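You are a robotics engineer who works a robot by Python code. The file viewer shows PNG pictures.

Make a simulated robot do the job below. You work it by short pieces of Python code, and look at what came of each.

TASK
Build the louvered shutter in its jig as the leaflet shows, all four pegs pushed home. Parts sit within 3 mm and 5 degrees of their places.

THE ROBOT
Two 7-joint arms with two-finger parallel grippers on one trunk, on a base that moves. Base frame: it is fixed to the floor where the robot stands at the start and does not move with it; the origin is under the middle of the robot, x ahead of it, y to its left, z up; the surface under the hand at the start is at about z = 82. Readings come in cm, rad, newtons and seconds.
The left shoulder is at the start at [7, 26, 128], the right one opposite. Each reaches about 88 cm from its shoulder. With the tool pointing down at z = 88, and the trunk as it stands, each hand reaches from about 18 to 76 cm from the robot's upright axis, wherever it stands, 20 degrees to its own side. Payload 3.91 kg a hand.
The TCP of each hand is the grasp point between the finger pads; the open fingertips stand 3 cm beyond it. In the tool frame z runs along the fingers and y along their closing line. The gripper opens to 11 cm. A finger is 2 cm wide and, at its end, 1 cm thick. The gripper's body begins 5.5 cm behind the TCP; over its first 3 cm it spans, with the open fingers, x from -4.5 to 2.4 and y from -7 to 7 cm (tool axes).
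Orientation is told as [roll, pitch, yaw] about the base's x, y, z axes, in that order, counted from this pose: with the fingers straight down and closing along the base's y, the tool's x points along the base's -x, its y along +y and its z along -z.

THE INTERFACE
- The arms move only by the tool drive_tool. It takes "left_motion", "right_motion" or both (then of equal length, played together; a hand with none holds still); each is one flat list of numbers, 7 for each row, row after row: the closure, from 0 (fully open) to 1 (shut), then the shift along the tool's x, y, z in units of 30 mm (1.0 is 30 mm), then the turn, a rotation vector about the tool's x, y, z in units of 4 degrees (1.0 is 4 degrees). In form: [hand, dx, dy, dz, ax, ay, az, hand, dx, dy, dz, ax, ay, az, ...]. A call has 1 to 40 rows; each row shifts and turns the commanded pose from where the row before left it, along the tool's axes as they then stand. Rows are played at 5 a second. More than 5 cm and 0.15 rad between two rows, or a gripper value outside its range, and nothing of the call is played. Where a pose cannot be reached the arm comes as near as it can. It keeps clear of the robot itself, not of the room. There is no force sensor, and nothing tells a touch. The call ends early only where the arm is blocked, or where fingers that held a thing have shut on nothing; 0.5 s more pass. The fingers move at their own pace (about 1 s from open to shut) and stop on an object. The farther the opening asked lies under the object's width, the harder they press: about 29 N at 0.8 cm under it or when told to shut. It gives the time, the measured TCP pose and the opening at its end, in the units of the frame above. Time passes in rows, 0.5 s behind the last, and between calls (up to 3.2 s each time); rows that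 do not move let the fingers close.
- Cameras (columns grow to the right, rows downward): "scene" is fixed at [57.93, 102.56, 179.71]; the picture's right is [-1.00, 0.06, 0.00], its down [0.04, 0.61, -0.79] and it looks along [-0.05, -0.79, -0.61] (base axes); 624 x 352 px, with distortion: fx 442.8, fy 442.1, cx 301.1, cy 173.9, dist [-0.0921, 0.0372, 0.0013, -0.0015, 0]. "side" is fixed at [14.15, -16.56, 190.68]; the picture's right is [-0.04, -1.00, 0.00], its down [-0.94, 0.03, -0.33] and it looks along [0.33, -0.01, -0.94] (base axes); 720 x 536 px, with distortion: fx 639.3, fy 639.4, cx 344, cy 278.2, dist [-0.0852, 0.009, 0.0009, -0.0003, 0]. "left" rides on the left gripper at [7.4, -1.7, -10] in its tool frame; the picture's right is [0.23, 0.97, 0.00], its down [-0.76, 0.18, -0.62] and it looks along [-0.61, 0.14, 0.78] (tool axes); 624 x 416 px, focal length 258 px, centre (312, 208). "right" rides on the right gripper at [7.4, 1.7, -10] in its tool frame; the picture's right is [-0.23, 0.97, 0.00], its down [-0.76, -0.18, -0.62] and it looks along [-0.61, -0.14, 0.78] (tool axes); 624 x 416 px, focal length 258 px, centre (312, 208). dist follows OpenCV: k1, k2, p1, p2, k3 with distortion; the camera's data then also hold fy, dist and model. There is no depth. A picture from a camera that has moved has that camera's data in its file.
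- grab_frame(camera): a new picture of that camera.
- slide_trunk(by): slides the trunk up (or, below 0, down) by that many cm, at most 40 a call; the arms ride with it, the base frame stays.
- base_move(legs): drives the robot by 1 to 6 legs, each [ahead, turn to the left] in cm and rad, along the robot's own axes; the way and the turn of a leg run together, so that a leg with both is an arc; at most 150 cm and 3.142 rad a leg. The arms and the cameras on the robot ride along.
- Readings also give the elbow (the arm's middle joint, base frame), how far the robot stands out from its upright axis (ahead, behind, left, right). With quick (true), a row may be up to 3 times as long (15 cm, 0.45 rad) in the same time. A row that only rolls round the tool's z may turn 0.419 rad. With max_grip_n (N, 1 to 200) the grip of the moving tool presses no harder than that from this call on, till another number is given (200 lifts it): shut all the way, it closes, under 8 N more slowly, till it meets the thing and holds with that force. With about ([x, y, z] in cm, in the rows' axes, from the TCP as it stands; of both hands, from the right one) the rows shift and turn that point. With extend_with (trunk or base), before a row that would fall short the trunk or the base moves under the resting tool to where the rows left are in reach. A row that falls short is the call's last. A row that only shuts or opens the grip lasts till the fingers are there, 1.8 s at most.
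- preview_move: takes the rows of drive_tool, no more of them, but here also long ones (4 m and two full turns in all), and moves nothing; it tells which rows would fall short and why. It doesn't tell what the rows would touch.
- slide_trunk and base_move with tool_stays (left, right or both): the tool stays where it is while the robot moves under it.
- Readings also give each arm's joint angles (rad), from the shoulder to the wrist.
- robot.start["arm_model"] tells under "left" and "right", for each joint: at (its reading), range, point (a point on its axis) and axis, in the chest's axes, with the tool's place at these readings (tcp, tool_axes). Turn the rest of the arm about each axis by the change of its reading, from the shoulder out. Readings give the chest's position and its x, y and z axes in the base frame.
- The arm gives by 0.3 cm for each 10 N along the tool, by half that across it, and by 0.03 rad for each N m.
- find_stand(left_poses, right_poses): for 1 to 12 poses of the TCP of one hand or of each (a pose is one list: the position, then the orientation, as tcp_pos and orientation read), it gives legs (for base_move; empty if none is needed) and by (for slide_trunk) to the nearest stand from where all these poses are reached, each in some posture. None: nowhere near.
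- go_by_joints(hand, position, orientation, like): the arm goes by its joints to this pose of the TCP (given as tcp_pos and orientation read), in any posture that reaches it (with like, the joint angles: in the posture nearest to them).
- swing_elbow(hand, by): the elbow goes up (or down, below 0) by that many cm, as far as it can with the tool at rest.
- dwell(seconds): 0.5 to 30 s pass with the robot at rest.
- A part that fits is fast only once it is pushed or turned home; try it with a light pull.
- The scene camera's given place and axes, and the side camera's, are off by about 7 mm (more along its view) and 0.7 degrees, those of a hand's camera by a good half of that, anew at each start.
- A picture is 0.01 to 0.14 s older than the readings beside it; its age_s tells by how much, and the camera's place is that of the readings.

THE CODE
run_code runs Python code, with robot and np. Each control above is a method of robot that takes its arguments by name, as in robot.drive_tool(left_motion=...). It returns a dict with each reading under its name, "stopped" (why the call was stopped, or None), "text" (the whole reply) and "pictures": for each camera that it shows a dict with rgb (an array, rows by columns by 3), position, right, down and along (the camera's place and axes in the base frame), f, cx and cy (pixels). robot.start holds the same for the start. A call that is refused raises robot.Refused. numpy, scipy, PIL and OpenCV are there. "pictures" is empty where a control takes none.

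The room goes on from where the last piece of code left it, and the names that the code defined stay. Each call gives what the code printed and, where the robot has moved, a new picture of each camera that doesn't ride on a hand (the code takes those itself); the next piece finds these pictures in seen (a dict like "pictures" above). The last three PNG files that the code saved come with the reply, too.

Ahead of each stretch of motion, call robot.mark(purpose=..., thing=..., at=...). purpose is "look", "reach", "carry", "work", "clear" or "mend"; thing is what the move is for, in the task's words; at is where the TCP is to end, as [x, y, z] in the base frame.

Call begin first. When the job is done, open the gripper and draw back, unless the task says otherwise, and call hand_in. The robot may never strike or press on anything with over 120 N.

Request:
begin()

```text
The code runs in /workdir/runs/start0.
time: 0.0
left_tcp_pos: [43.71, 40.67, 120.98]
left_orientation: [-0.002, 0.0, 0.001]
left_gripper_width: 10.98
left_joint angles: [-0.443, 2.37, 0.524, 2.014, -1.159, 0.595, 2.532]
left_elbow: [21.57, 51.12, 152.34]
right_tcp_pos: [41.65, -47.74, 111.57]
right_orientation: [-0.001, 0.001, 0.0]
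right_gripper_width: 10.98
right_joint angles: [-0.513, 2.176, 0.361, 2.032, -1.124, 0.36, 2.379]
right_elbow: [20.34, -56.21, 146.17]
trunk travel left (down, up): [-79.0, 15.0]
robot x, y, heading: [-0.09, 0.08, 0.002]
stands out: [49.0, 28.4, 59.6, 64.9]
chest position: [0.08, -0.05, 127.94]
chest axes: [[1.0, 0.0, -0.0001], [0.0, 1.0, 0.0], [0.0001, 0.0, 1.0]]
at 0 s; pictures: scene, side
```

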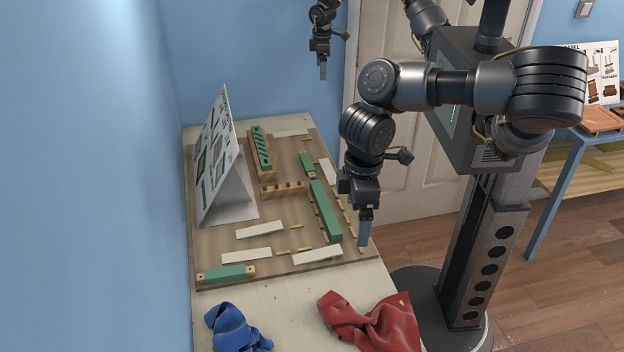

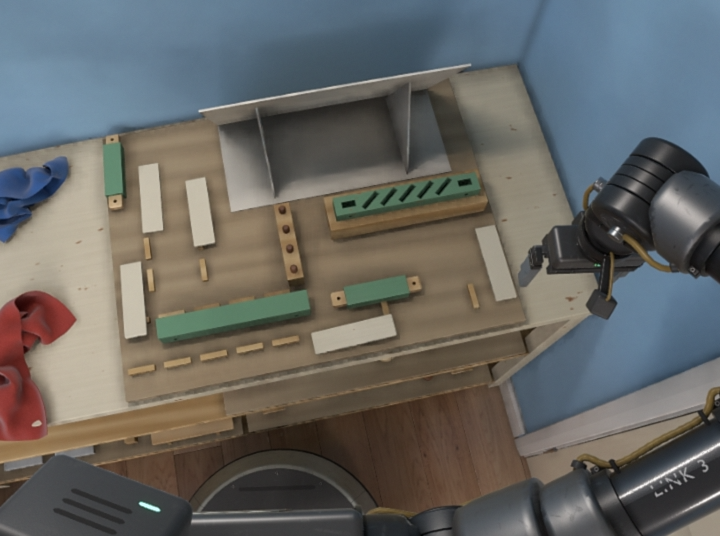

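```python
from PIL import Image
import cv2
print(robot.start.keys())
print(robot.start['arm_model'])
P={}
for c in ['scene','side','left','right']:
    r=robot.grab_frame(camera=c)
    P[c]=r['pictures'][c]
    print(c,{k:v for k,v in P[c].items() if k!='rgb'})
    Image.fromarray(P[c]['rgb']).save(f'{c}0.png')
def crop(img,x0,y0,x1,y1,s,name):
    im=Image.fromarray(img).crop((x0,y0,x1,y1)).resize((int((x1-x0)*s),int((y1-y0)*s)),Image.BICUBIC); im.save(name)
crop(P['scene']['rgb'],170,70,400,310,5,'a.png')
crop(P['left']['rgb'],0,0,624,416,2,'b.png')
crop(P['right']['rgb'],0,0,624,416,2,'c.png')
```

```text
dict_keys(['stopped', 'text', 'time', 'left_tcp_pos', 'left_orientation', 'left_gripper_width', 'left_joint angles', 'left_elbow', 'right_tcp_pos', 'right_orientation', 'right_gripper_width', 'right_joint angles', 'right_elbow', 'trunk travel left (down, up)', 'robot x, y, heading', 'stands out', 'chest position', 'chest axes', 'pictures', 'arm_model'])
{'left': {'at': [-0.44384, 2.37086, 0.5236, 2.01498, -1.15855, 0.59533, 2.53212], 'range': [[-1.15192, 2.96706], [-0.40143, 2.56563], [-2.56563, 2.56563], [0.03491, 2.51327], [-1.46608, 1.46608], [-2.00713, 2.00713], [-3.00197, 3.00197]], 'point': [[6.98, 18.78, 0.01], [6.98, 26.02, 0.01], [10.48, 33.93, 7.36], [21.53, 51.27, 24.35], [40.08, 38.28, 18.42], [43.65, 40.76, 12.0], [43.66, 40.75, 6.5]], 'axis': [[0.0, -1.0, 0.0], [0.9031, 0.0, -0.4293], [-0.308, -0.6966, -0.6479], [0.1925, 0.6213, -0.7595], [-0.6785, -0.4749, -0.5605], [-0.5724, 0.82, -0.0019], [-0.0008, 0.0018, 1.0]], 'slides': [False, False, False, False, False, False, False], 'tcp': [43.67, 40.72, -7.0], 'tool_axes': [[-1.0, -0.0001, -0.0008], [-0.0001, 1.0, -0.0018], [0.0008, -0.0018, -1.0]]}, 'right': {'at': [-0.51295, 2.17643, 0.36111, 2.03209, -1.12312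, 0.36006, 2.37923], 'range': [[-1.15192, 2.96706], [-0.40143, 2.56563], [-2.56563, 2.56563], [0.03491, 2.51327], [-1.46608, 1.46608], [-2.00713, 2.00713], [-3.00197, 3.00197]], 'point': [[6.98, -18.77, 0.01], [6.98, -26.01, 0.01], [10.15, -35.34, 5.64], [20.52, -56.5, 18.14], [39.64, -45.83, 9.83], [41.61, -47.72, 2.58], [41.61, -47.72, -2.92]], 'axis': [[0.0, -1.0, 0.0], [-0.8714, 0.0, 0.4906], [0.2793, -0.8221, 0.4961], [0.0695, 0.5326, 0.8435], [0.6763, -0.6467, 0.3526], [0.6911, 0.7227, -0.0001], [0.0001, -0.0003, -1.0]], 'slides': [False, False, False, False, False, False, False], 'tcp': [41.61, -47.73, -16.42], 'tool_axes': [[-1.0, 0.0007, -0.0001], [0.0007, 1.0, -0.0003], [0.0001, -0.0003, -1.0]]}}
scene {'position': array([ 57.93, 102.56, 179.71]), 'right': array([-0.9983,  0.0584,  0.    ]), 'down': array([ 0.0357,  0.6102, -0.7914]), 'along': array([-0.0462, -0.7901, -0.6113]), 'f': 442.8, 'cx': 301.1, 'cy': 173.9, 'fy': 442.1, 'dist': array([-0.0921,  0.0372,  0.0013, -0.0015,  0.    ]), 'model': 'radial', 'age_s': 0.032}
side {'position': array([ 14.15, -16.56, 190.68]), 'right': array([-0.0368, -0.9993,  0.    ]), 'down': array([-0.9423,  0.0347, -0.3328]), 'along': array([ 0.3326, -0.0122, -0.943 ]), 'f': 639.3, 'cx': 344.0, 'cy': 278.2, 'fy': 639.4, 'dist': array([-0.0852,  0.009 ,  0.0009, -0.0003,  0.    ]), 'model': 'radial', 'age_s': 0.043}
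left {'position': array([ 36.48,  38.96, 130.88]), 'right': array([-0.2254,  0.9743, -0.0017]), 'down': array([0.7619, 0.1773, 0.6229]), 'along': array([ 0.6072,  0.1391, -0.7823]), 'f': 257.5, 'cx': 312.0, 'cy': 208.0, 'age_s': 0.043}
right {'position': array([ 34.27, -45.87, 121.56]), 'right': array([ 2.267e-01,  9.740e-01, -5.000e-04]), 'down': array([ 0.7618, -0.177 ,  0.6231]), 'along': array([ 0.6069, -0.1416, -0.7821]), 'f': 257.5, 'cx': 312.0, 'cy': 208.0, 'age_s': 0.028}
at 0 s; pictures: a.png, b.png, c.png
```

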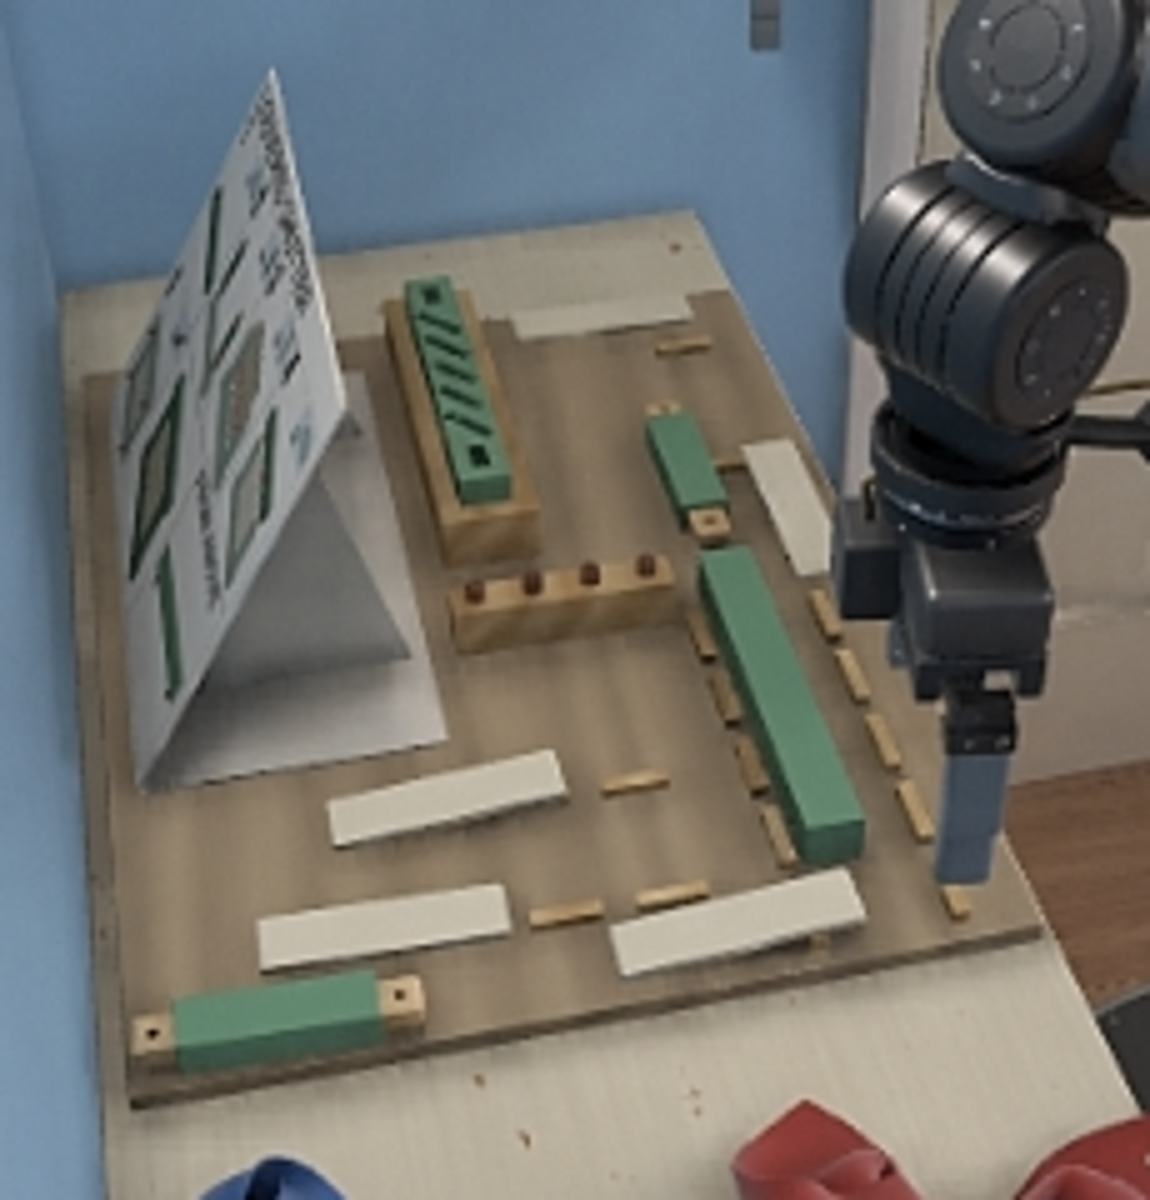

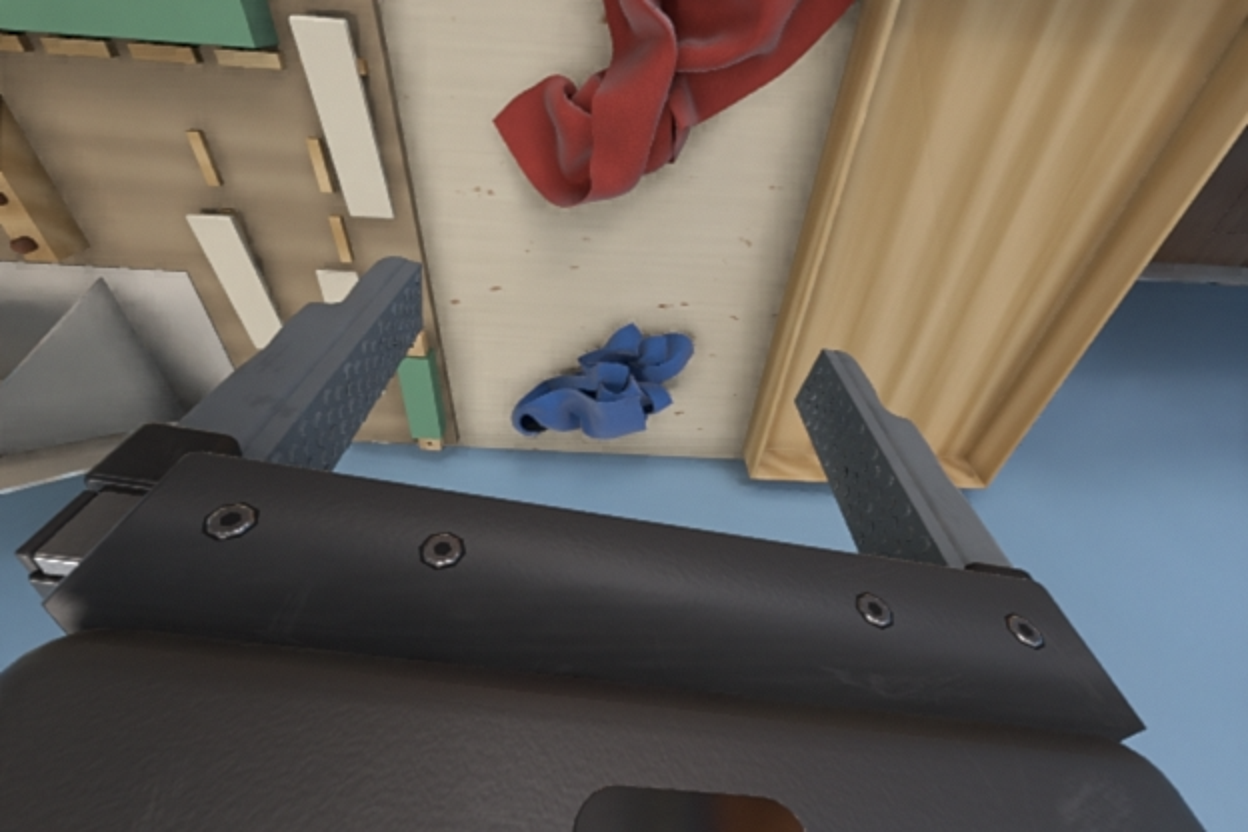

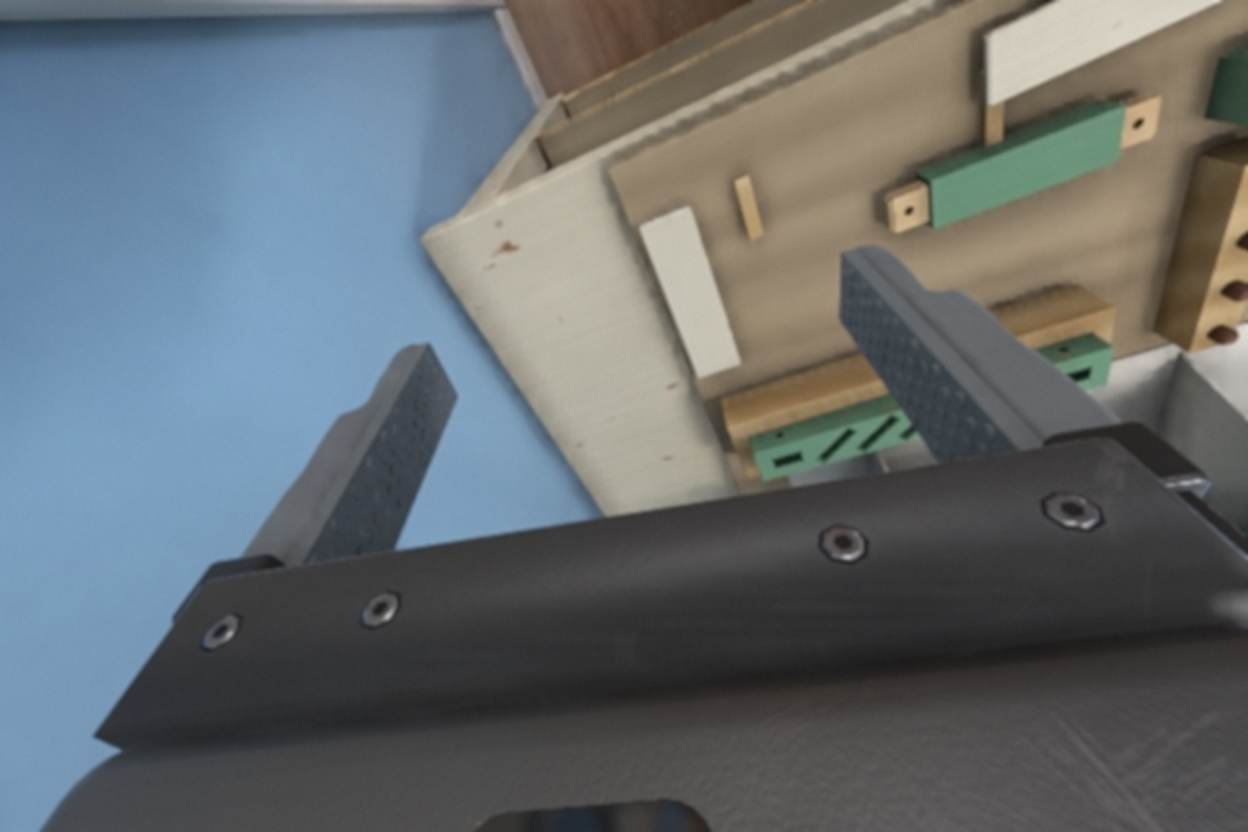

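```python
def avg(cam,n=12):
    L=[robot.grab_frame(camera=cam)['pictures'][cam] for _ in range(n)]
    d=dict(L[-1]); d['rgb']=np.clip(np.mean([l['rgb'].astype(float) for l in L],0)+.5,0,255).astype(np.uint8); return d
S0=avg('scene');D0=avg('side')
src=np.float32([[170+345/5,70+408/5],[170+273/5,70+68/5],[170+110/5,70+400/5],[170+138/5,70+788/5]])-0.5
W,H=1200,900
dst=np.float32([[W,0],[0,0],[0,H],[W,H]])
M=cv2.getPerspectiveTransform(src,dst)
Image.fromarray(cv2.warpPerspective(S0['rgb'],M,(W,H),flags=cv2.INTER_CUBIC)).save('a.png')
crop(D0['rgb'],90,110,330,420,4.5,'b.png')
crop(D0['rgb'],270,130,540,380,4.5,'c.png')
```

```text
at 0 s; pictures: a.png, b.png, c.png
```

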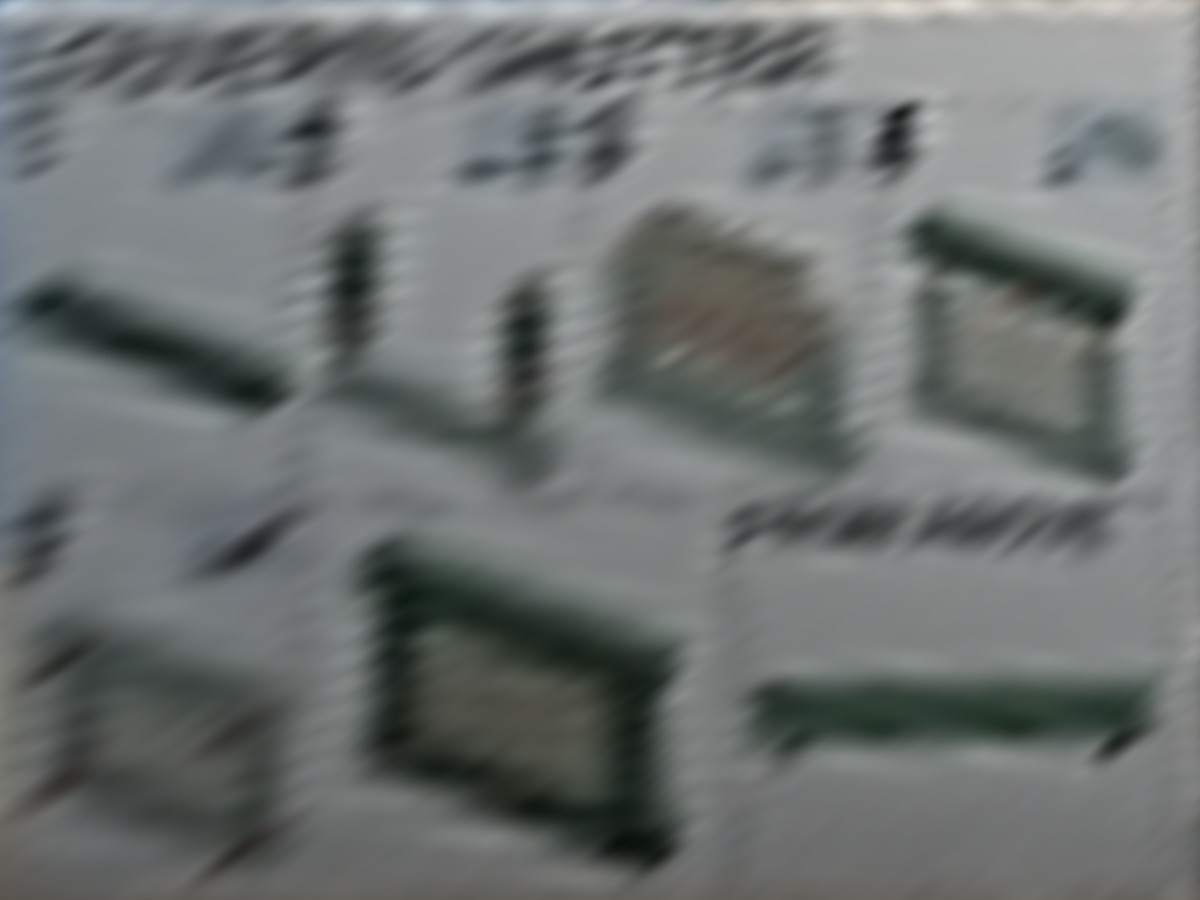

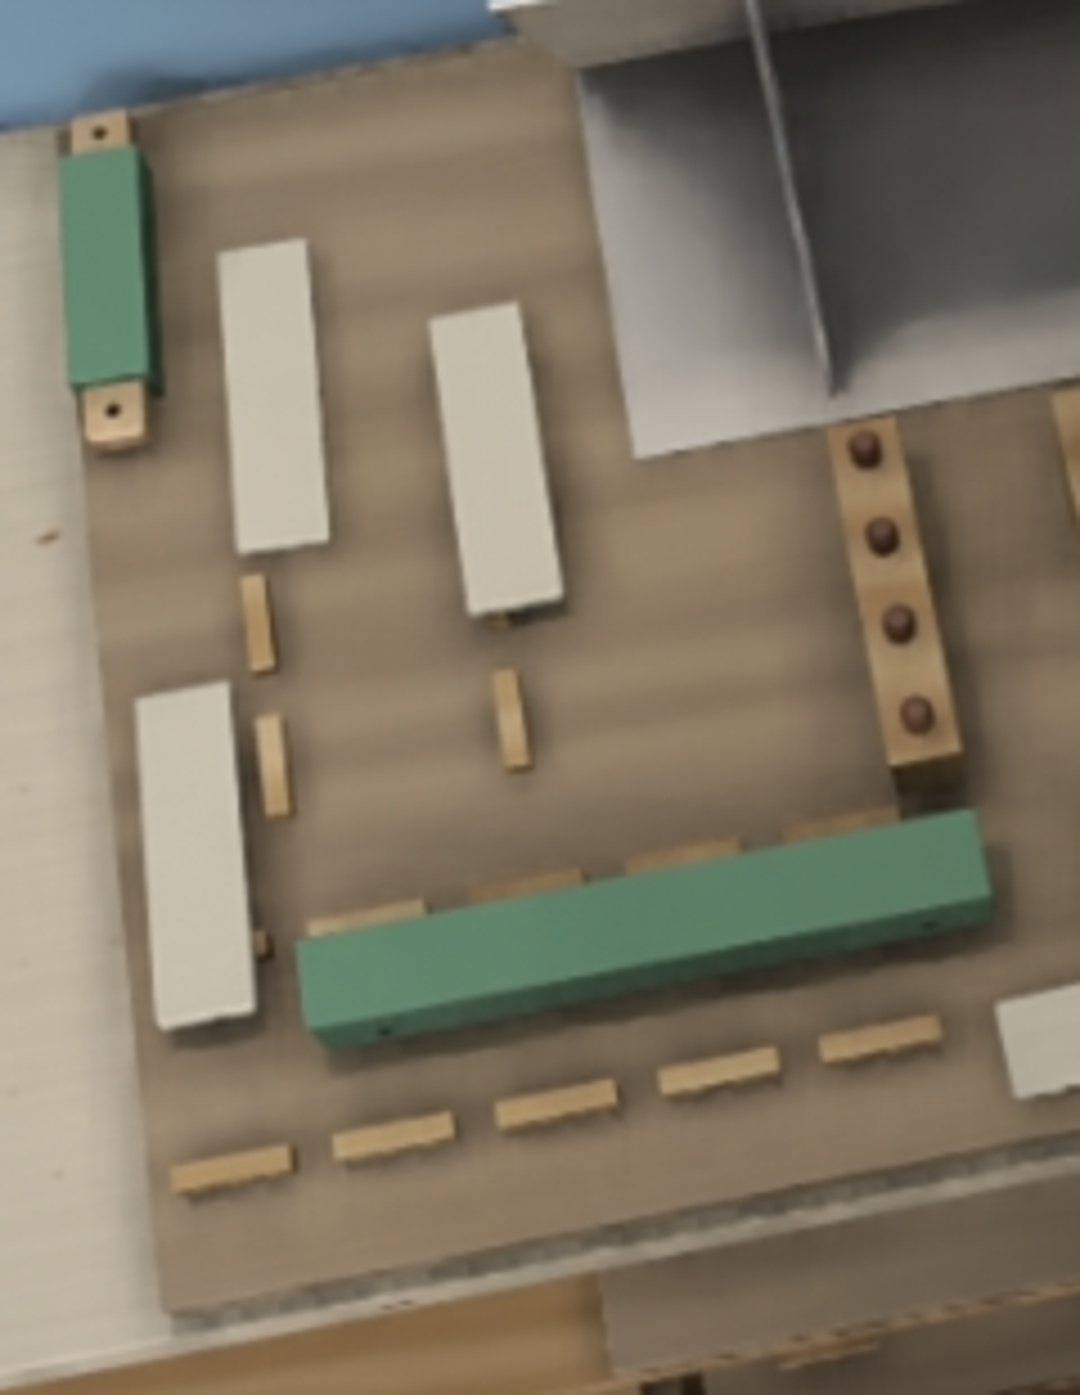

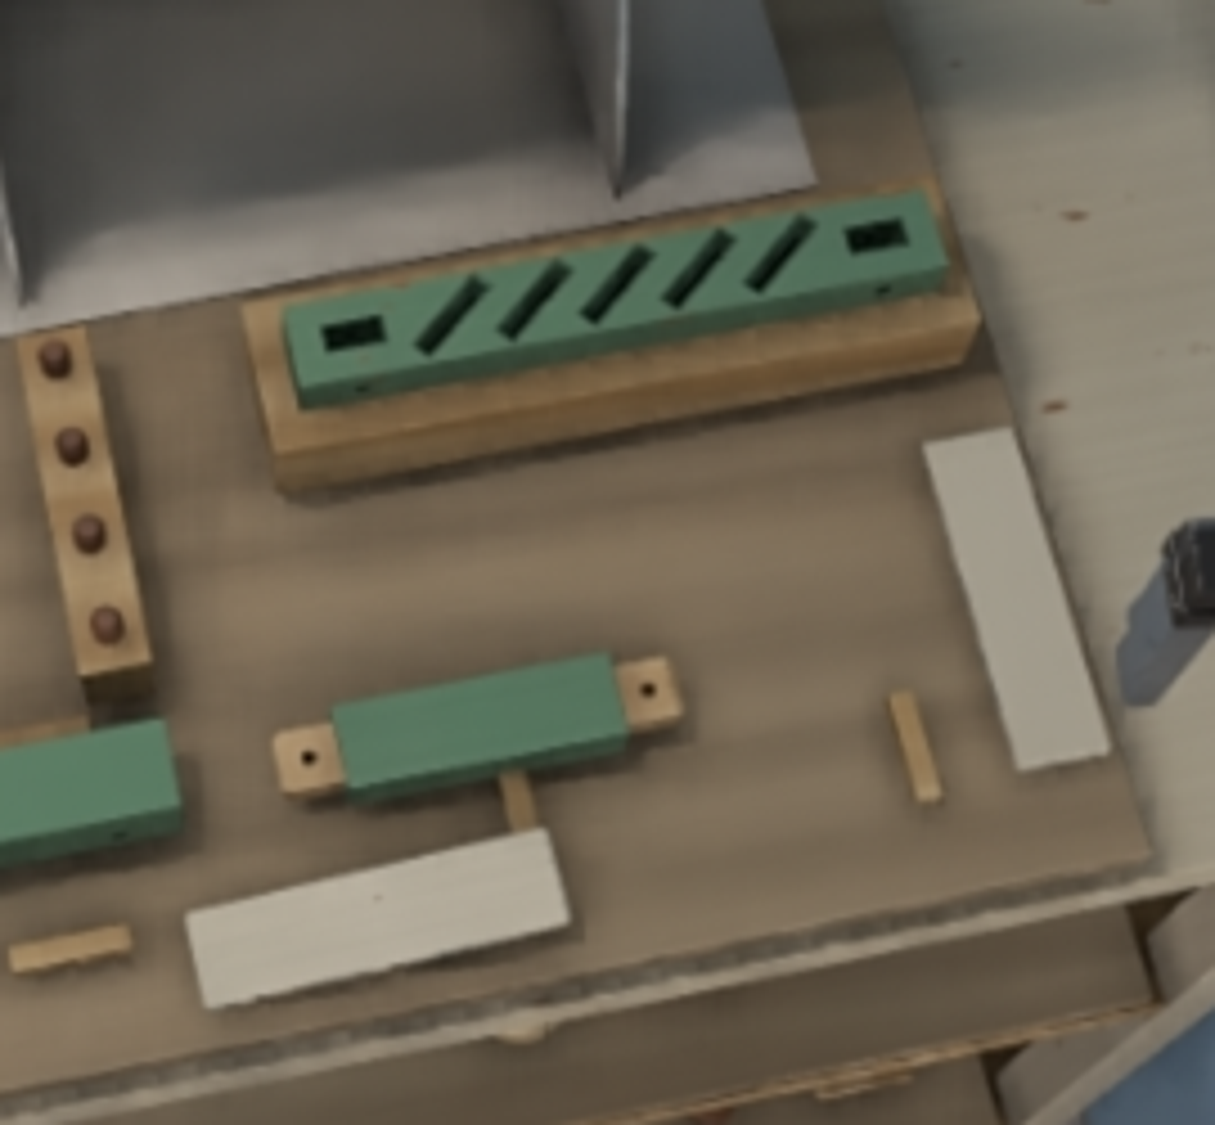

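```python
import time
from scipy.spatial.transform import Rotation as Rot
from scipy.optimize import least_squares
np.set_printoptions(precision=3,suppress=True,linewidth=160)
def Kof(c): return np.array([[c['f'],0,c['cx']],[0,c.get('fy',c['f']),c['cy']],[0,0,1.]])
def Rof(c):
    R=np.array([c['right'],c['down'],c['along']]).T
    u,s,v=np.linalg.svd(R); return u@v
def ray(c,uv):
    p=cv2.undistortPoints(np.array([[uv]],float),Kof(c),np.array(c.get('dist',np.zeros(5)),float))[0,0]
    d=Rof(c)@np.array([p[0],p[1],1]); return np.array(c['position'],float),d/np.linalg.norm(d)
def proj(c,X):
    X=np.atleast_2d(np.array(X,float)); q=(X-c['position'])@Rof(c)
    x=q[:,0]/q[:,2];y=q[:,1]/q[:,2]
    k1,k2,p1,p2,k3=c.get('dist',np.zeros(5)); r2=x*x+y*y
    s=1+k1*r2+k2*r2*r2+k3*r2**3
    xd=x*s+2*p1*x*y+p2*(r2+2*x*x); yd=y*s+p1*(r2+2*y*y)+2*p2*x*y
    return np.c_[c['f']*xd+c['cx'],c.get('fy',c['f'])*yd+c['cy']]
def onz(c,uv,z):
    o,d=ray(c,uv); return o+d*(z-o[2])/d[2]
def tri(*obs):
    A=np.zeros((3,3));b=np.zeros(3)
    for c,uv in obs:
        o,d=ray(c,uv);M=np.eye(3)-np.outer(d,d);A+=M;b+=M@o
    X=np.linalg.solve(A,b)
    return X,[np.round(proj(c,X)[0]-uv,1).tolist() for c,uv in obs]
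sc=lambda u,v:(S0,(170+u/5,70+v/5))
sb=lambda u,v:(D0,(90+u/4.5,110+v/4.5))
sd=lambda u,v:(D0,(270+u/4.5,130+v/4.5))
L0=avg('left');R0=avg('right')
for n,o in dict(
 railL_h1=(sc(152,1033),sb(99,133)),railL_h2=(sc(399,995),sb(113,410)),
 railR_h1=(sc(709,521),sd(309,757)),railR_h1r=(sc(709,521),sd(309,757),(R0,(569,61.5))),
 mortL=(sc(480,455),sd(354,333)),mortR=(sc(431,294),sd(876,237)),
 peg1=(sc(474,588),sb(865,446)),peg4=(sc(647,562),sb(917,713)),
 stile_c1=(sc(805,824),sb(297,940)),stile_c2=(sc(864,820),sb(308,1028)),stile_c3=(sc(748,546),sb(989,893)),stile_c4=(sc(700,551),sb(974,808)),
 board_nl=(sc(1040,925),sb(165,1310)),board_nr=(sc(728,290),sd(1150,857)),
 leaf_tl=(sc(345,408),(D0,(199,111))),leaf_tr=(sc(273,68),(D0,(471,65))),leafbase=(sc(446,738),sb(636,459)),leafbase2=(sc(140,788),sb(578,72)),
 slatA1=(sc(258,920),sb(305,239)),slatA2=(sc(503,884),sb(329,540)),
 slatB1=(sc(328,802),sb(518,302)),slatB2=(sc(553,749),sb(563,597)),
 slatC1=(sc(611,927),sb(229,681)),slatC2=(sc(848,868),sb(255,1010)),
 ).items(): print(n,*tri(*o))
```

```text
railL_h1 [80.371 25.192 86.512] [[-0.4, -0.2], [-0.1, 0.6]]
railL_h2 [67.247 23.337 86.59 ] [[-0.3, -0.1], [-0.1, 0.5]]
railR_h1 [ 47.216 -16.884  86.969] [[0.2, 0.1], [0.1, -0.4]]
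railR_h1r [ 47.033 -17.051  86.642] [[0.7, 0.5], [1.1, 1.2], [0.5, 4.0]]
mortL [ 62.653 -19.162  91.557] [[0.2, 0.1], [0.1, -0.4]]
mortR [ 66.242 -39.619  91.686] [[0.6, 0.4], [0.4, -1.5]]
peg1 [63.107 -7.557 89.454] [[0.1, 0.1], [0.1, -0.3]]
peg4 [51.906 -9.473 89.545] [[0.1, 0.0], [0.0, -0.2]]
stile_c1 [44.149 13.739 88.536] [[0.0, 0.0], [0.0, -0.0]]
stile_c2 [40.76  13.259 88.206] [[-0.3, -0.1], [-0.2, 0.6]]
stile_c3 [ 45.06  -11.995  88.566] [[0.1, 0.0], [0.0, -0.1]]
stile_c4 [ 48.321 -11.495  88.705] [[-0.0, -0.0], [-0.0, 0.0]]
board_nl [31.135 18.986 84.883] [[-0.1, -0.0], [-0.0, 0.1]]
board_nr [ 42.849 -48.998  85.368] [[0.9, 0.4], [0.6, -2.2]]
leaf_tl [ 69.072   2.797 111.016] [[-0.2, -0.1], [-0.1, 0.4]]
leaf_tr [ 75.983 -38.182 111.339] [[0.6, 0.5], [0.4, -1.7]]
leafbase [64.926  2.068 85.388] [[0.3, 0.2], [0.1, -0.6]]
leafbase2 [83.492  5.127 85.095] [[0.2, 0.1], [0.1, -0.3]]
slatA1 [75.534 16.345 85.332] [[-0.2, -0.1], [-0.1, 0.4]]
slatA2 [61.633 14.42  85.423] [[-0.3, -0.1], [-0.1, 0.4]]
slatB1 [72.076  7.189 85.442] [[-0.2, -0.1], [-0.1, 0.4]]
slatB2 [58.404  4.613 86.565] [[0.1, 0.0], [0.0, -0.2]]
slatC1 [55.63  18.062 85.459] [[-0.5, -0.2], [-0.2, 0.8]]
slatC2 [41.897 15.697 86.848] [[-0.2, -0.1], [-0.1, 0.4]]
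at 0 s; pictures: none, as the robot has not moved
```

```python
from PIL import ImageDraw
TH=np.radians(9.7)
U=np.array([np.cos(TH),np.sin(TH),0]);V=np.array([-np.sin(TH),np.cos(TH),0]);Z=np.array([0,0,1.])
def B(u,v,z): return u*U+v*V+z*Z
def toB(X): X=np.array(X); return np.stack([X@U,X@V,X@Z],-1)
def plane_view(c,O,ex,ey,xr,yr,s,name=None,grid=5,interp=cv2.INTER_CUBIC):
    xs=np.arange(xr[0],xr[1],np.sign(xr[1]-xr[0])/s);ys=np.arange(yr[0],yr[1],np.sign(yr[1]-yr[0])/s)
    gx,gy=np.meshgrid(xs,ys);X=O+gx.reshape(-1,1)*ex+gy.reshape(-1,1)*ey
    uv=proj(c,X).reshape(len(ys),len(xs),2).astype(np.float32)-0.5
    im=Image.fromarray(cv2.remap(c['rgb'],uv[...,0],uv[...,1],interp));d=ImageDraw.Draw(im,'RGBA')
    if grid:
        for x in np.arange(np.ceil(min(xr)/grid)*grid,max(xr),grid):
            p=abs(x-xr[0])*s;d.line([p,0,p,im.size[1]],fill=(255,255,0,60));d.text((p+2,2),f'{x:g}',fill=(255,0,0))
        for y in np.arange(np.ceil(min(yr)/grid)*grid,max(yr),grid):
            p=abs(y-yr[0])*s;d.line([0,p,im.size[0],p],fill=(255,255,0,60));d.text((2,p+2),f'{y:g}',fill=(255,0,0))
    if name: im.save(name)
    return im
plane_view(D0,B(0,0,85.4),V,U,(25,-70),(92,28),15,'a.png')
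tl=np.array(robot.start['left_tcp_pos'])
plane_view(S0,tl,np.array([-1.,0,0]),np.array([0,0,-1.]),(-15,18),(-35,8),25,'b.png')
crop(D0['rgb'],490,120,720,340,5,'c.png')
```

```text
at 0 s; pictures: a.png, b.png, c.png
```

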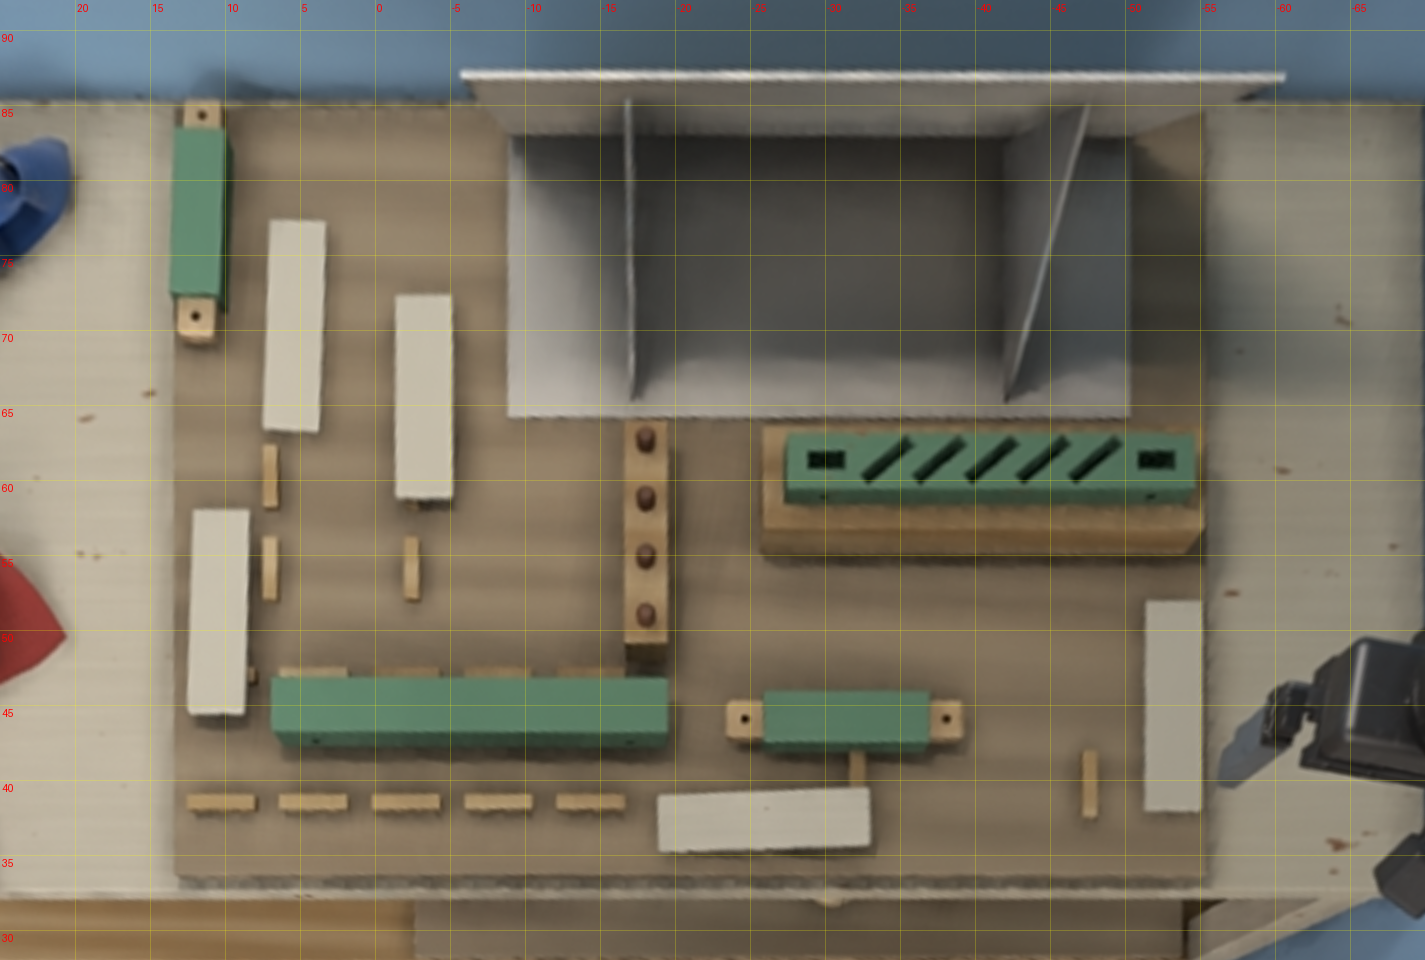

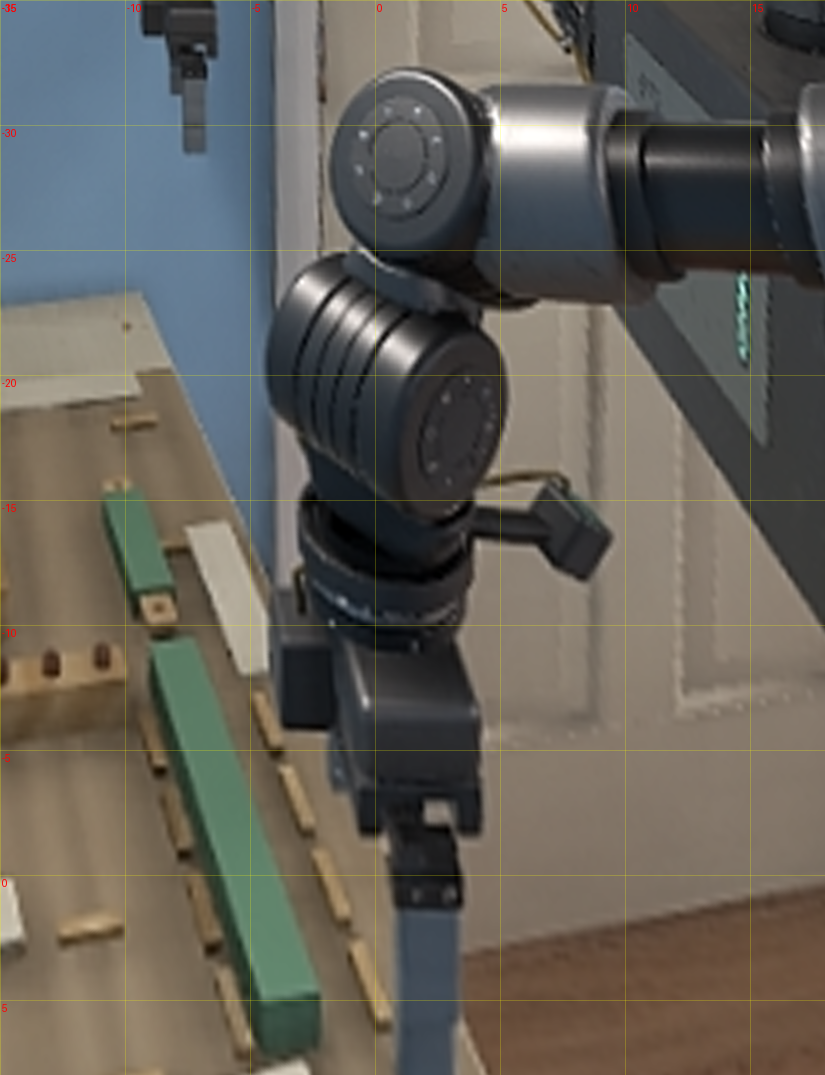

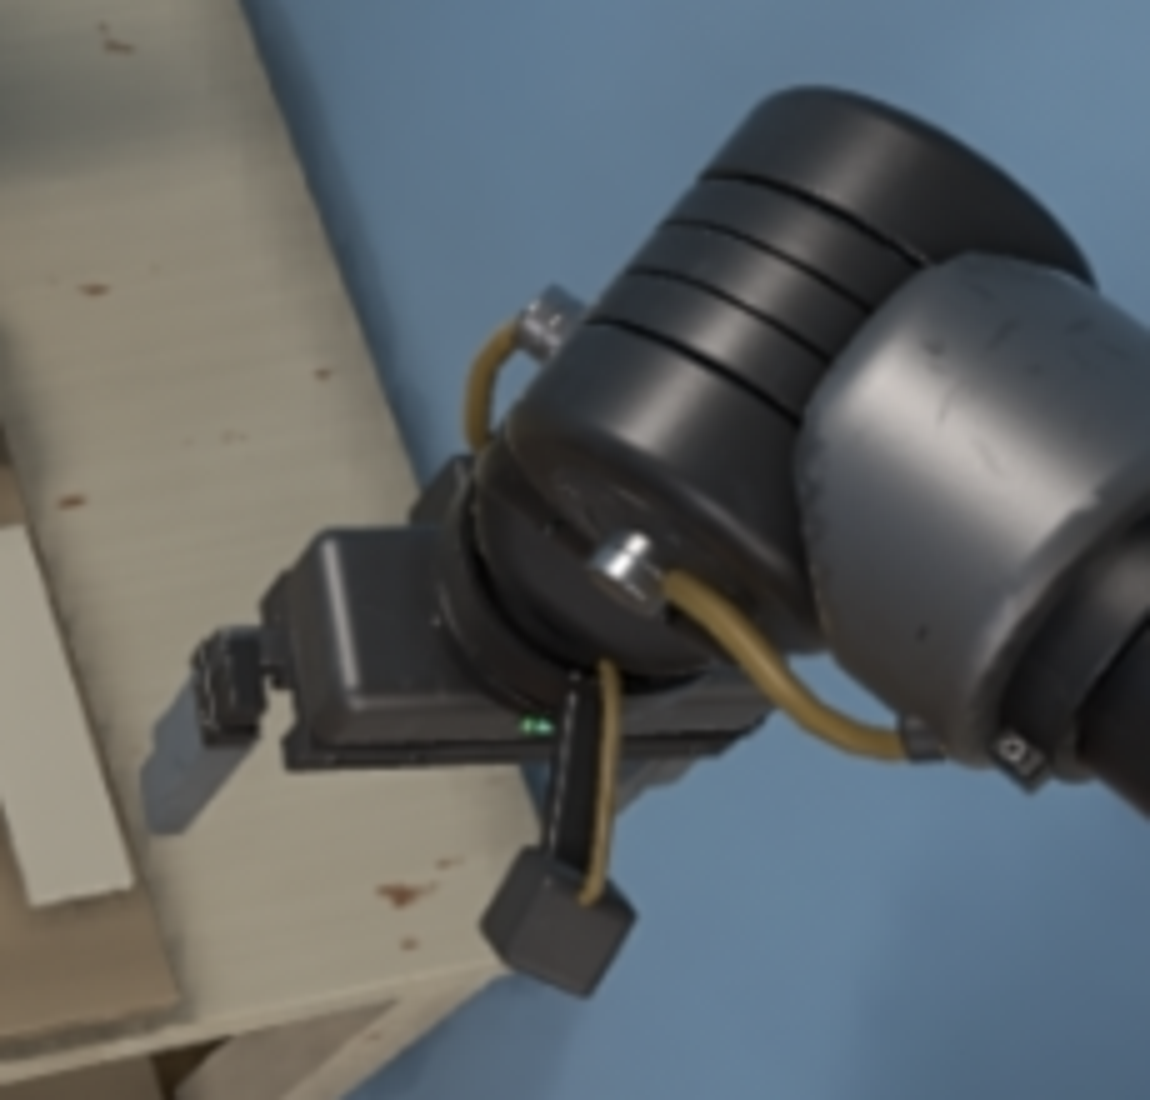

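```python
AM=robot.start['arm_model']
CH=np.array(robot.start['chest position'])*[0,0,1]
def fk(h,q,ch=None):
    m=AM[h];R=np.eye(3);t=np.zeros(3);pts=[];axs=[]
    for i in range(7):
        p=np.array(m['point'][i]);a=np.array(m['axis'][i]);a=a/np.linalg.norm(a)
        pts.append(R@p+t);axs.append(R@a)
        Ri=cv2.Rodrigues(a*(q[i]-m['at'][i]))[0]
        t=R@(p-Ri@p)+t;R=R@Ri
    c=CH if ch is None else ch
    return R@np.array(m['tcp'])+t+c,R@np.array(m['tool_axes']).T,np.array(pts)+c,np.array(axs)
def rv(R): return Rot.from_matrix(R).as_rotvec()
def rm(v): return cv2.Rodrigues(np.array(v,float))[0]
def ik(h,p,R,q0,it=60,ch=None):
    q=np.array(q0,float);lo,hi=np.array(AM[h]['range']).T
    for k in range(it):
        pp,RR,pts,axs=fk(h,q,ch)
        e=np.r_[(p-pp)/20,rv(R@RR.T)]
        if np.linalg.norm(e)<1e-4:break
        J=np.r_[np.cross(axs,pp-pts).T/20,axs.T]
        w=np.clip(np.minimum(q-lo,hi-q)/0.4,0.05,1)
        dq=w*(J.T@np.linalg.solve((J*w)@J.T+1e-3*np.eye(6),e))
        q=np.clip(q+dq*min(1,0.3/np.abs(dq).max()),lo,hi)
    return q,np.linalg.norm(e)
RD=np.diag([-1.,1,-1])
def o2R(o): return Rot.from_euler('xyz',o).as_matrix()@RD
def R2o(R): return Rot.from_matrix(R@RD).as_euler('xyz')
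def zx(z,x):
    z=np.array(z,float);z/=np.linalg.norm(z);x=x-z*(z@x);x/=np.linalg.norm(x);return np.c_[x,np.cross(z,x),z]
def tilt(s,n,al):
    a=np.radians(al);return zx(np.sin(a)*s-np.cos(a)*n,np.cos(a)*s+np.sin(a)*n)
def follow(h,q,poses,n=15):
    for name,p,R in poses:
        p0,R0_,_,_=fk(h,q);w=rv(R@R0_.T);worst=0
        for t in np.linspace(0,1,n+1)[1:]:
            q,e=ik(h,p0+(p-p0)*t,rm(w*t)@R0_,q);worst=max(worst,e)
        print(name,q,'err %.3f %.3f'%(e,worst),'elbowB',toB(fk(h,q)[2][3]).round(0))
    return q
qR=np.array(AM['right']['at']);qL=np.array(AM['left']['at'])
N_=-(U+V)/2**.5
follow('right',qR,[('railR',B(43.7,-35,88),tilt(V,Z,45)),('up',B(43.7,-35,105),tilt(V,Z,45)),('place',B(57,-50.2,102),tilt(-Z,-U,45)),
 ('mid',B(43.7,-35,105),tilt(V,Z,45)),('D',B(37.5,-34,88),tilt(V,Z,50)),('placeD',B(56.5,-35,105),tilt(-Z,N_,50))]);
print('walls',toB(onz(D0,(503,385),0)),toB(onz(D0,(524,468),0)),toB(onz(D0,(512,440),10)),toB(onz(D0,(700,420),0)))
for px in [(518,64),(548,0)]: print(toB(ray(D0,px)[1]))
print(toB(D0['position']),toB(S0['position']))
for px in [(183,128),(160,0),(192,352)]: print(toB(ray(S0,px)[1]),toB(onz(S0,px,84)))
print(toB(onz(R0,(252,4),0)),toB(onz(R0,(275,55),0)))
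```

```text
railR [-1.152  2.239  0.969  1.759 -0.605  0.447  3.002] err 1.626 1.626 elbowB [ 21. -59. 137.]
up [-1.152  2.148  1.32   1.819 -0.982  0.618  3.002] err 1.296 1.296 elbowB [ 19. -60. 137.]
place [-1.152  2.269  0.568  1.758 -0.223 -0.316  2.145] err 0.000 0.000 elbowB [ 22. -58. 136.]
mid [-1.152  2.148  1.32   1.819 -0.982  0.618  3.002] err 1.296 1.296 elbowB [ 19. -60. 137.]
D [-1.152  2.171  0.764  1.882 -0.376  0.452  3.002] err 1.476 1.476 elbowB [ 19. -60. 135.]
placeD [-1.109  2.439  0.603  1.75  -0.161  0.177  1.726] err 0.000 0.000 elbowB [ 26. -54. 139.]
walls [ 33.914 -72.333   0.   ] [  9.254 -71.642   0.   ] [ 17.362 -67.719  10.   ] [  10.625 -128.493    0.   ]
[ 0.535 -0.371 -0.759]
[ 0.587 -0.416 -0.695]
[ 11.158 -18.707 190.68 ] [ 74.382  91.333 179.71 ]
[ 0.066 -0.859 -0.508] [ 86.768 -70.568  84.   ]
[ 0.074 -0.963 -0.26 ] [ 101.465 -263.249   84.   ]
[ 0.11  -0.526 -0.843] [86.845 31.631 84.   ]
[ 17.736 -71.641   0.   ] [ 35.564 -71.493   0.   ]
at 0 s; pictures: none, as the robot has not moved
```

```python
def Rz(a): return rm([0,0,a])
def swingroll(R0,R1,hint=0):
    z0,z1=R0[:,2],R1[:,2];ax=np.cross(z0,z1);n=np.linalg.norm(ax)
    w=ax/n*np.arctan2(n,z0@z1) if n>1e-9 else np.zeros(3)
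    M=(rm(w)@R0).T@R1;roll=np.arctan2(M[1,0],M[0,0])
    roll+=2*np.pi*np.round((np.radians(hint)-roll)/(2*np.pi))
    return w,roll
def seg(p0,R0,p1,R1,hint,ts):
    w,roll=swingroll(R0,R1,hint)
    return [(p0+(p1-p0)*t,rm(w*t)@R0@Rz(roll*t)) for t in ts]
def follow(h,q,poses,n=20):
    for name,p,R,hint in poses:
        p0,R0_,_,_=fk(h,q);worst=0
        for pp,RR in seg(p0,R0_,p,R,hint,np.linspace(0,1,n+1)[1:]):
            q,e=ik(h,pp,RR,q);worst=max(worst,e)
        print(name,q,'roll %.0f'%np.degrees(swingroll(R0_,R,hint)[1]),'err %.3f %.3f'%(e,worst),'elbowB',toB(fk(h,q)[2][3]).round(0))
    return q
def rows_of(p0,R0,poses,g):
    out=[]
    for i,(p,R) in enumerate(poses):
        out+=[float(g[i] if hasattr(g,'__len__') else g)]+list(R0.T@(p-p0)/3)+list(np.degrees(rv(R0.T@R))/4);p0,R0=p,R
    return [float(x) for x in out]
ST=robot.grab_frame(camera='side')
def pose(h,r=None):
    r=r or ST;return np.array(r[h+'_tcp_pos']),o2R(r[h+'_orientation'])
def prev(h,poses,n=8):
    p0,R0_=pose(h);L=[];p,R=p0,R0_
    for name,p1,R1,hint in poses:
        L+=seg(p,R,p1,R1,hint,np.linspace(0,1,n+1)[1:]);p,R=p1,R1
    r=robot.preview_move(**{h+'_motion':rows_of(p0,R0_,L,0)});print([x[0] for x in poses],r['text']);return r
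print(ST['text'])
pl=[('railR',B(43.7,-28,88),tilt(-V,Z,45),-90),('place',B(57,-50.2,102),tilt(-Z,-U,45),90),
 ('E',B(38,-53,88),tilt(U,Z,50),-180),('placeE',B(56.5,-35,105),tilt(-Z,N_,50),135),('D',B(37.5,-34,88),tilt(V,Z,50),-200),('placeD',B(56.5,-38,105),tilt(-Z,N_,50),200),
 ('B',B(58,-3,88),tilt(U,Z,50),-135),('placeB',B(56.5,-41,105),tilt(-Z,N_,50),135),('C',B(44,10,88),tilt(U,Z,50),-135),('A',B(63,5,88),tilt(U,Z,50),0)]
follow('right',qR,pl)
r=prev('right',pl[:2]);print(r.keys())
prev('right',pl[2:4]);prev('right',[pl[4][:3]+(-280,),pl[5]]);prev('right',pl[6:8]);prev('right',pl[8:])
pll=[('railL',B(74,11.5,88),tilt(U,Z,45),180),('place',B(57,-29.4,102),tilt(-Z,-U,45),-180)]
follow('left',qL,pll);prev('left',pll);
```

```text
taken
railR [-1.152  2.566  0.835  1.972 -1.466 -0.127  1.955] roll -100 err 1.566 1.566 elbowB [ 30. -50. 139.]
place [-1.152  2.269  0.568  1.758 -0.223 -0.316  2.145] roll 56 err 0.000 0.000 elbowB [ 22. -58. 136.]
E [-1.152  1.975  0.096  2.006  0.635 -0.488 -1.627] roll -180 err 0.642 0.642 elbowB [ 12. -64. 131.]
placeE [-1.133  2.414  0.662  1.749 -0.213  0.173  1.704] roll 152 err 0.000 0.000 elbowB [ 26. -55. 138.]
D [-1.152  2.531  0.045  1.774  0.544  0.509 -2.161] roll -213 err 0.678 0.678 elbowB [ 28. -53. 138.]
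placeD [-1.102  2.399  0.579  1.704 -0.156  0.243  1.681] roll 222 err 0.000 0.000 elbowB [ 25. -55. 139.]
B [-1.152  2.566  0.742  2.224  0.723 -1.816 -1.263] roll -147 err 2.599 2.599 elbowB [ 30. -51. 139.]
placeB [-1.152  2.284  1.461  2.419  1.466 -2.007 -1.166] roll 120 err 2.429 2.429 elbowB [ 23. -57. 139.]
C [-1.152  2.566  0.843  2.513  0.314 -2.007 -0.674] roll -110 err 2.921 2.921 elbowB [ 30. -50. 139.]
A [-1.152  2.566  0.83   2.169  0.767 -1.948 -1.263] roll -43 err 3.100 3.100 elbowB [ 30. -50. 139.]
Traceback (most recent call last):
  File "code6", line 37, in <module>
    r=prev('right',pl[:2]);print(r.keys())
  File "code6", line 28, in prev
    p0,R0_=pose(h);L=[];p,R=p0,R0_
           ~~~~^^^
  File "code6", line 26, in pose
    r=r or ST;return np.array(r[h+'_tcp_pos']),o2R(r[h+'_orientation'])
                              ~^^^^^^^^^^^^^^
KeyError: 'right_tcp_pos'
at 0 s; pictures: none, as the robot has not moved
```

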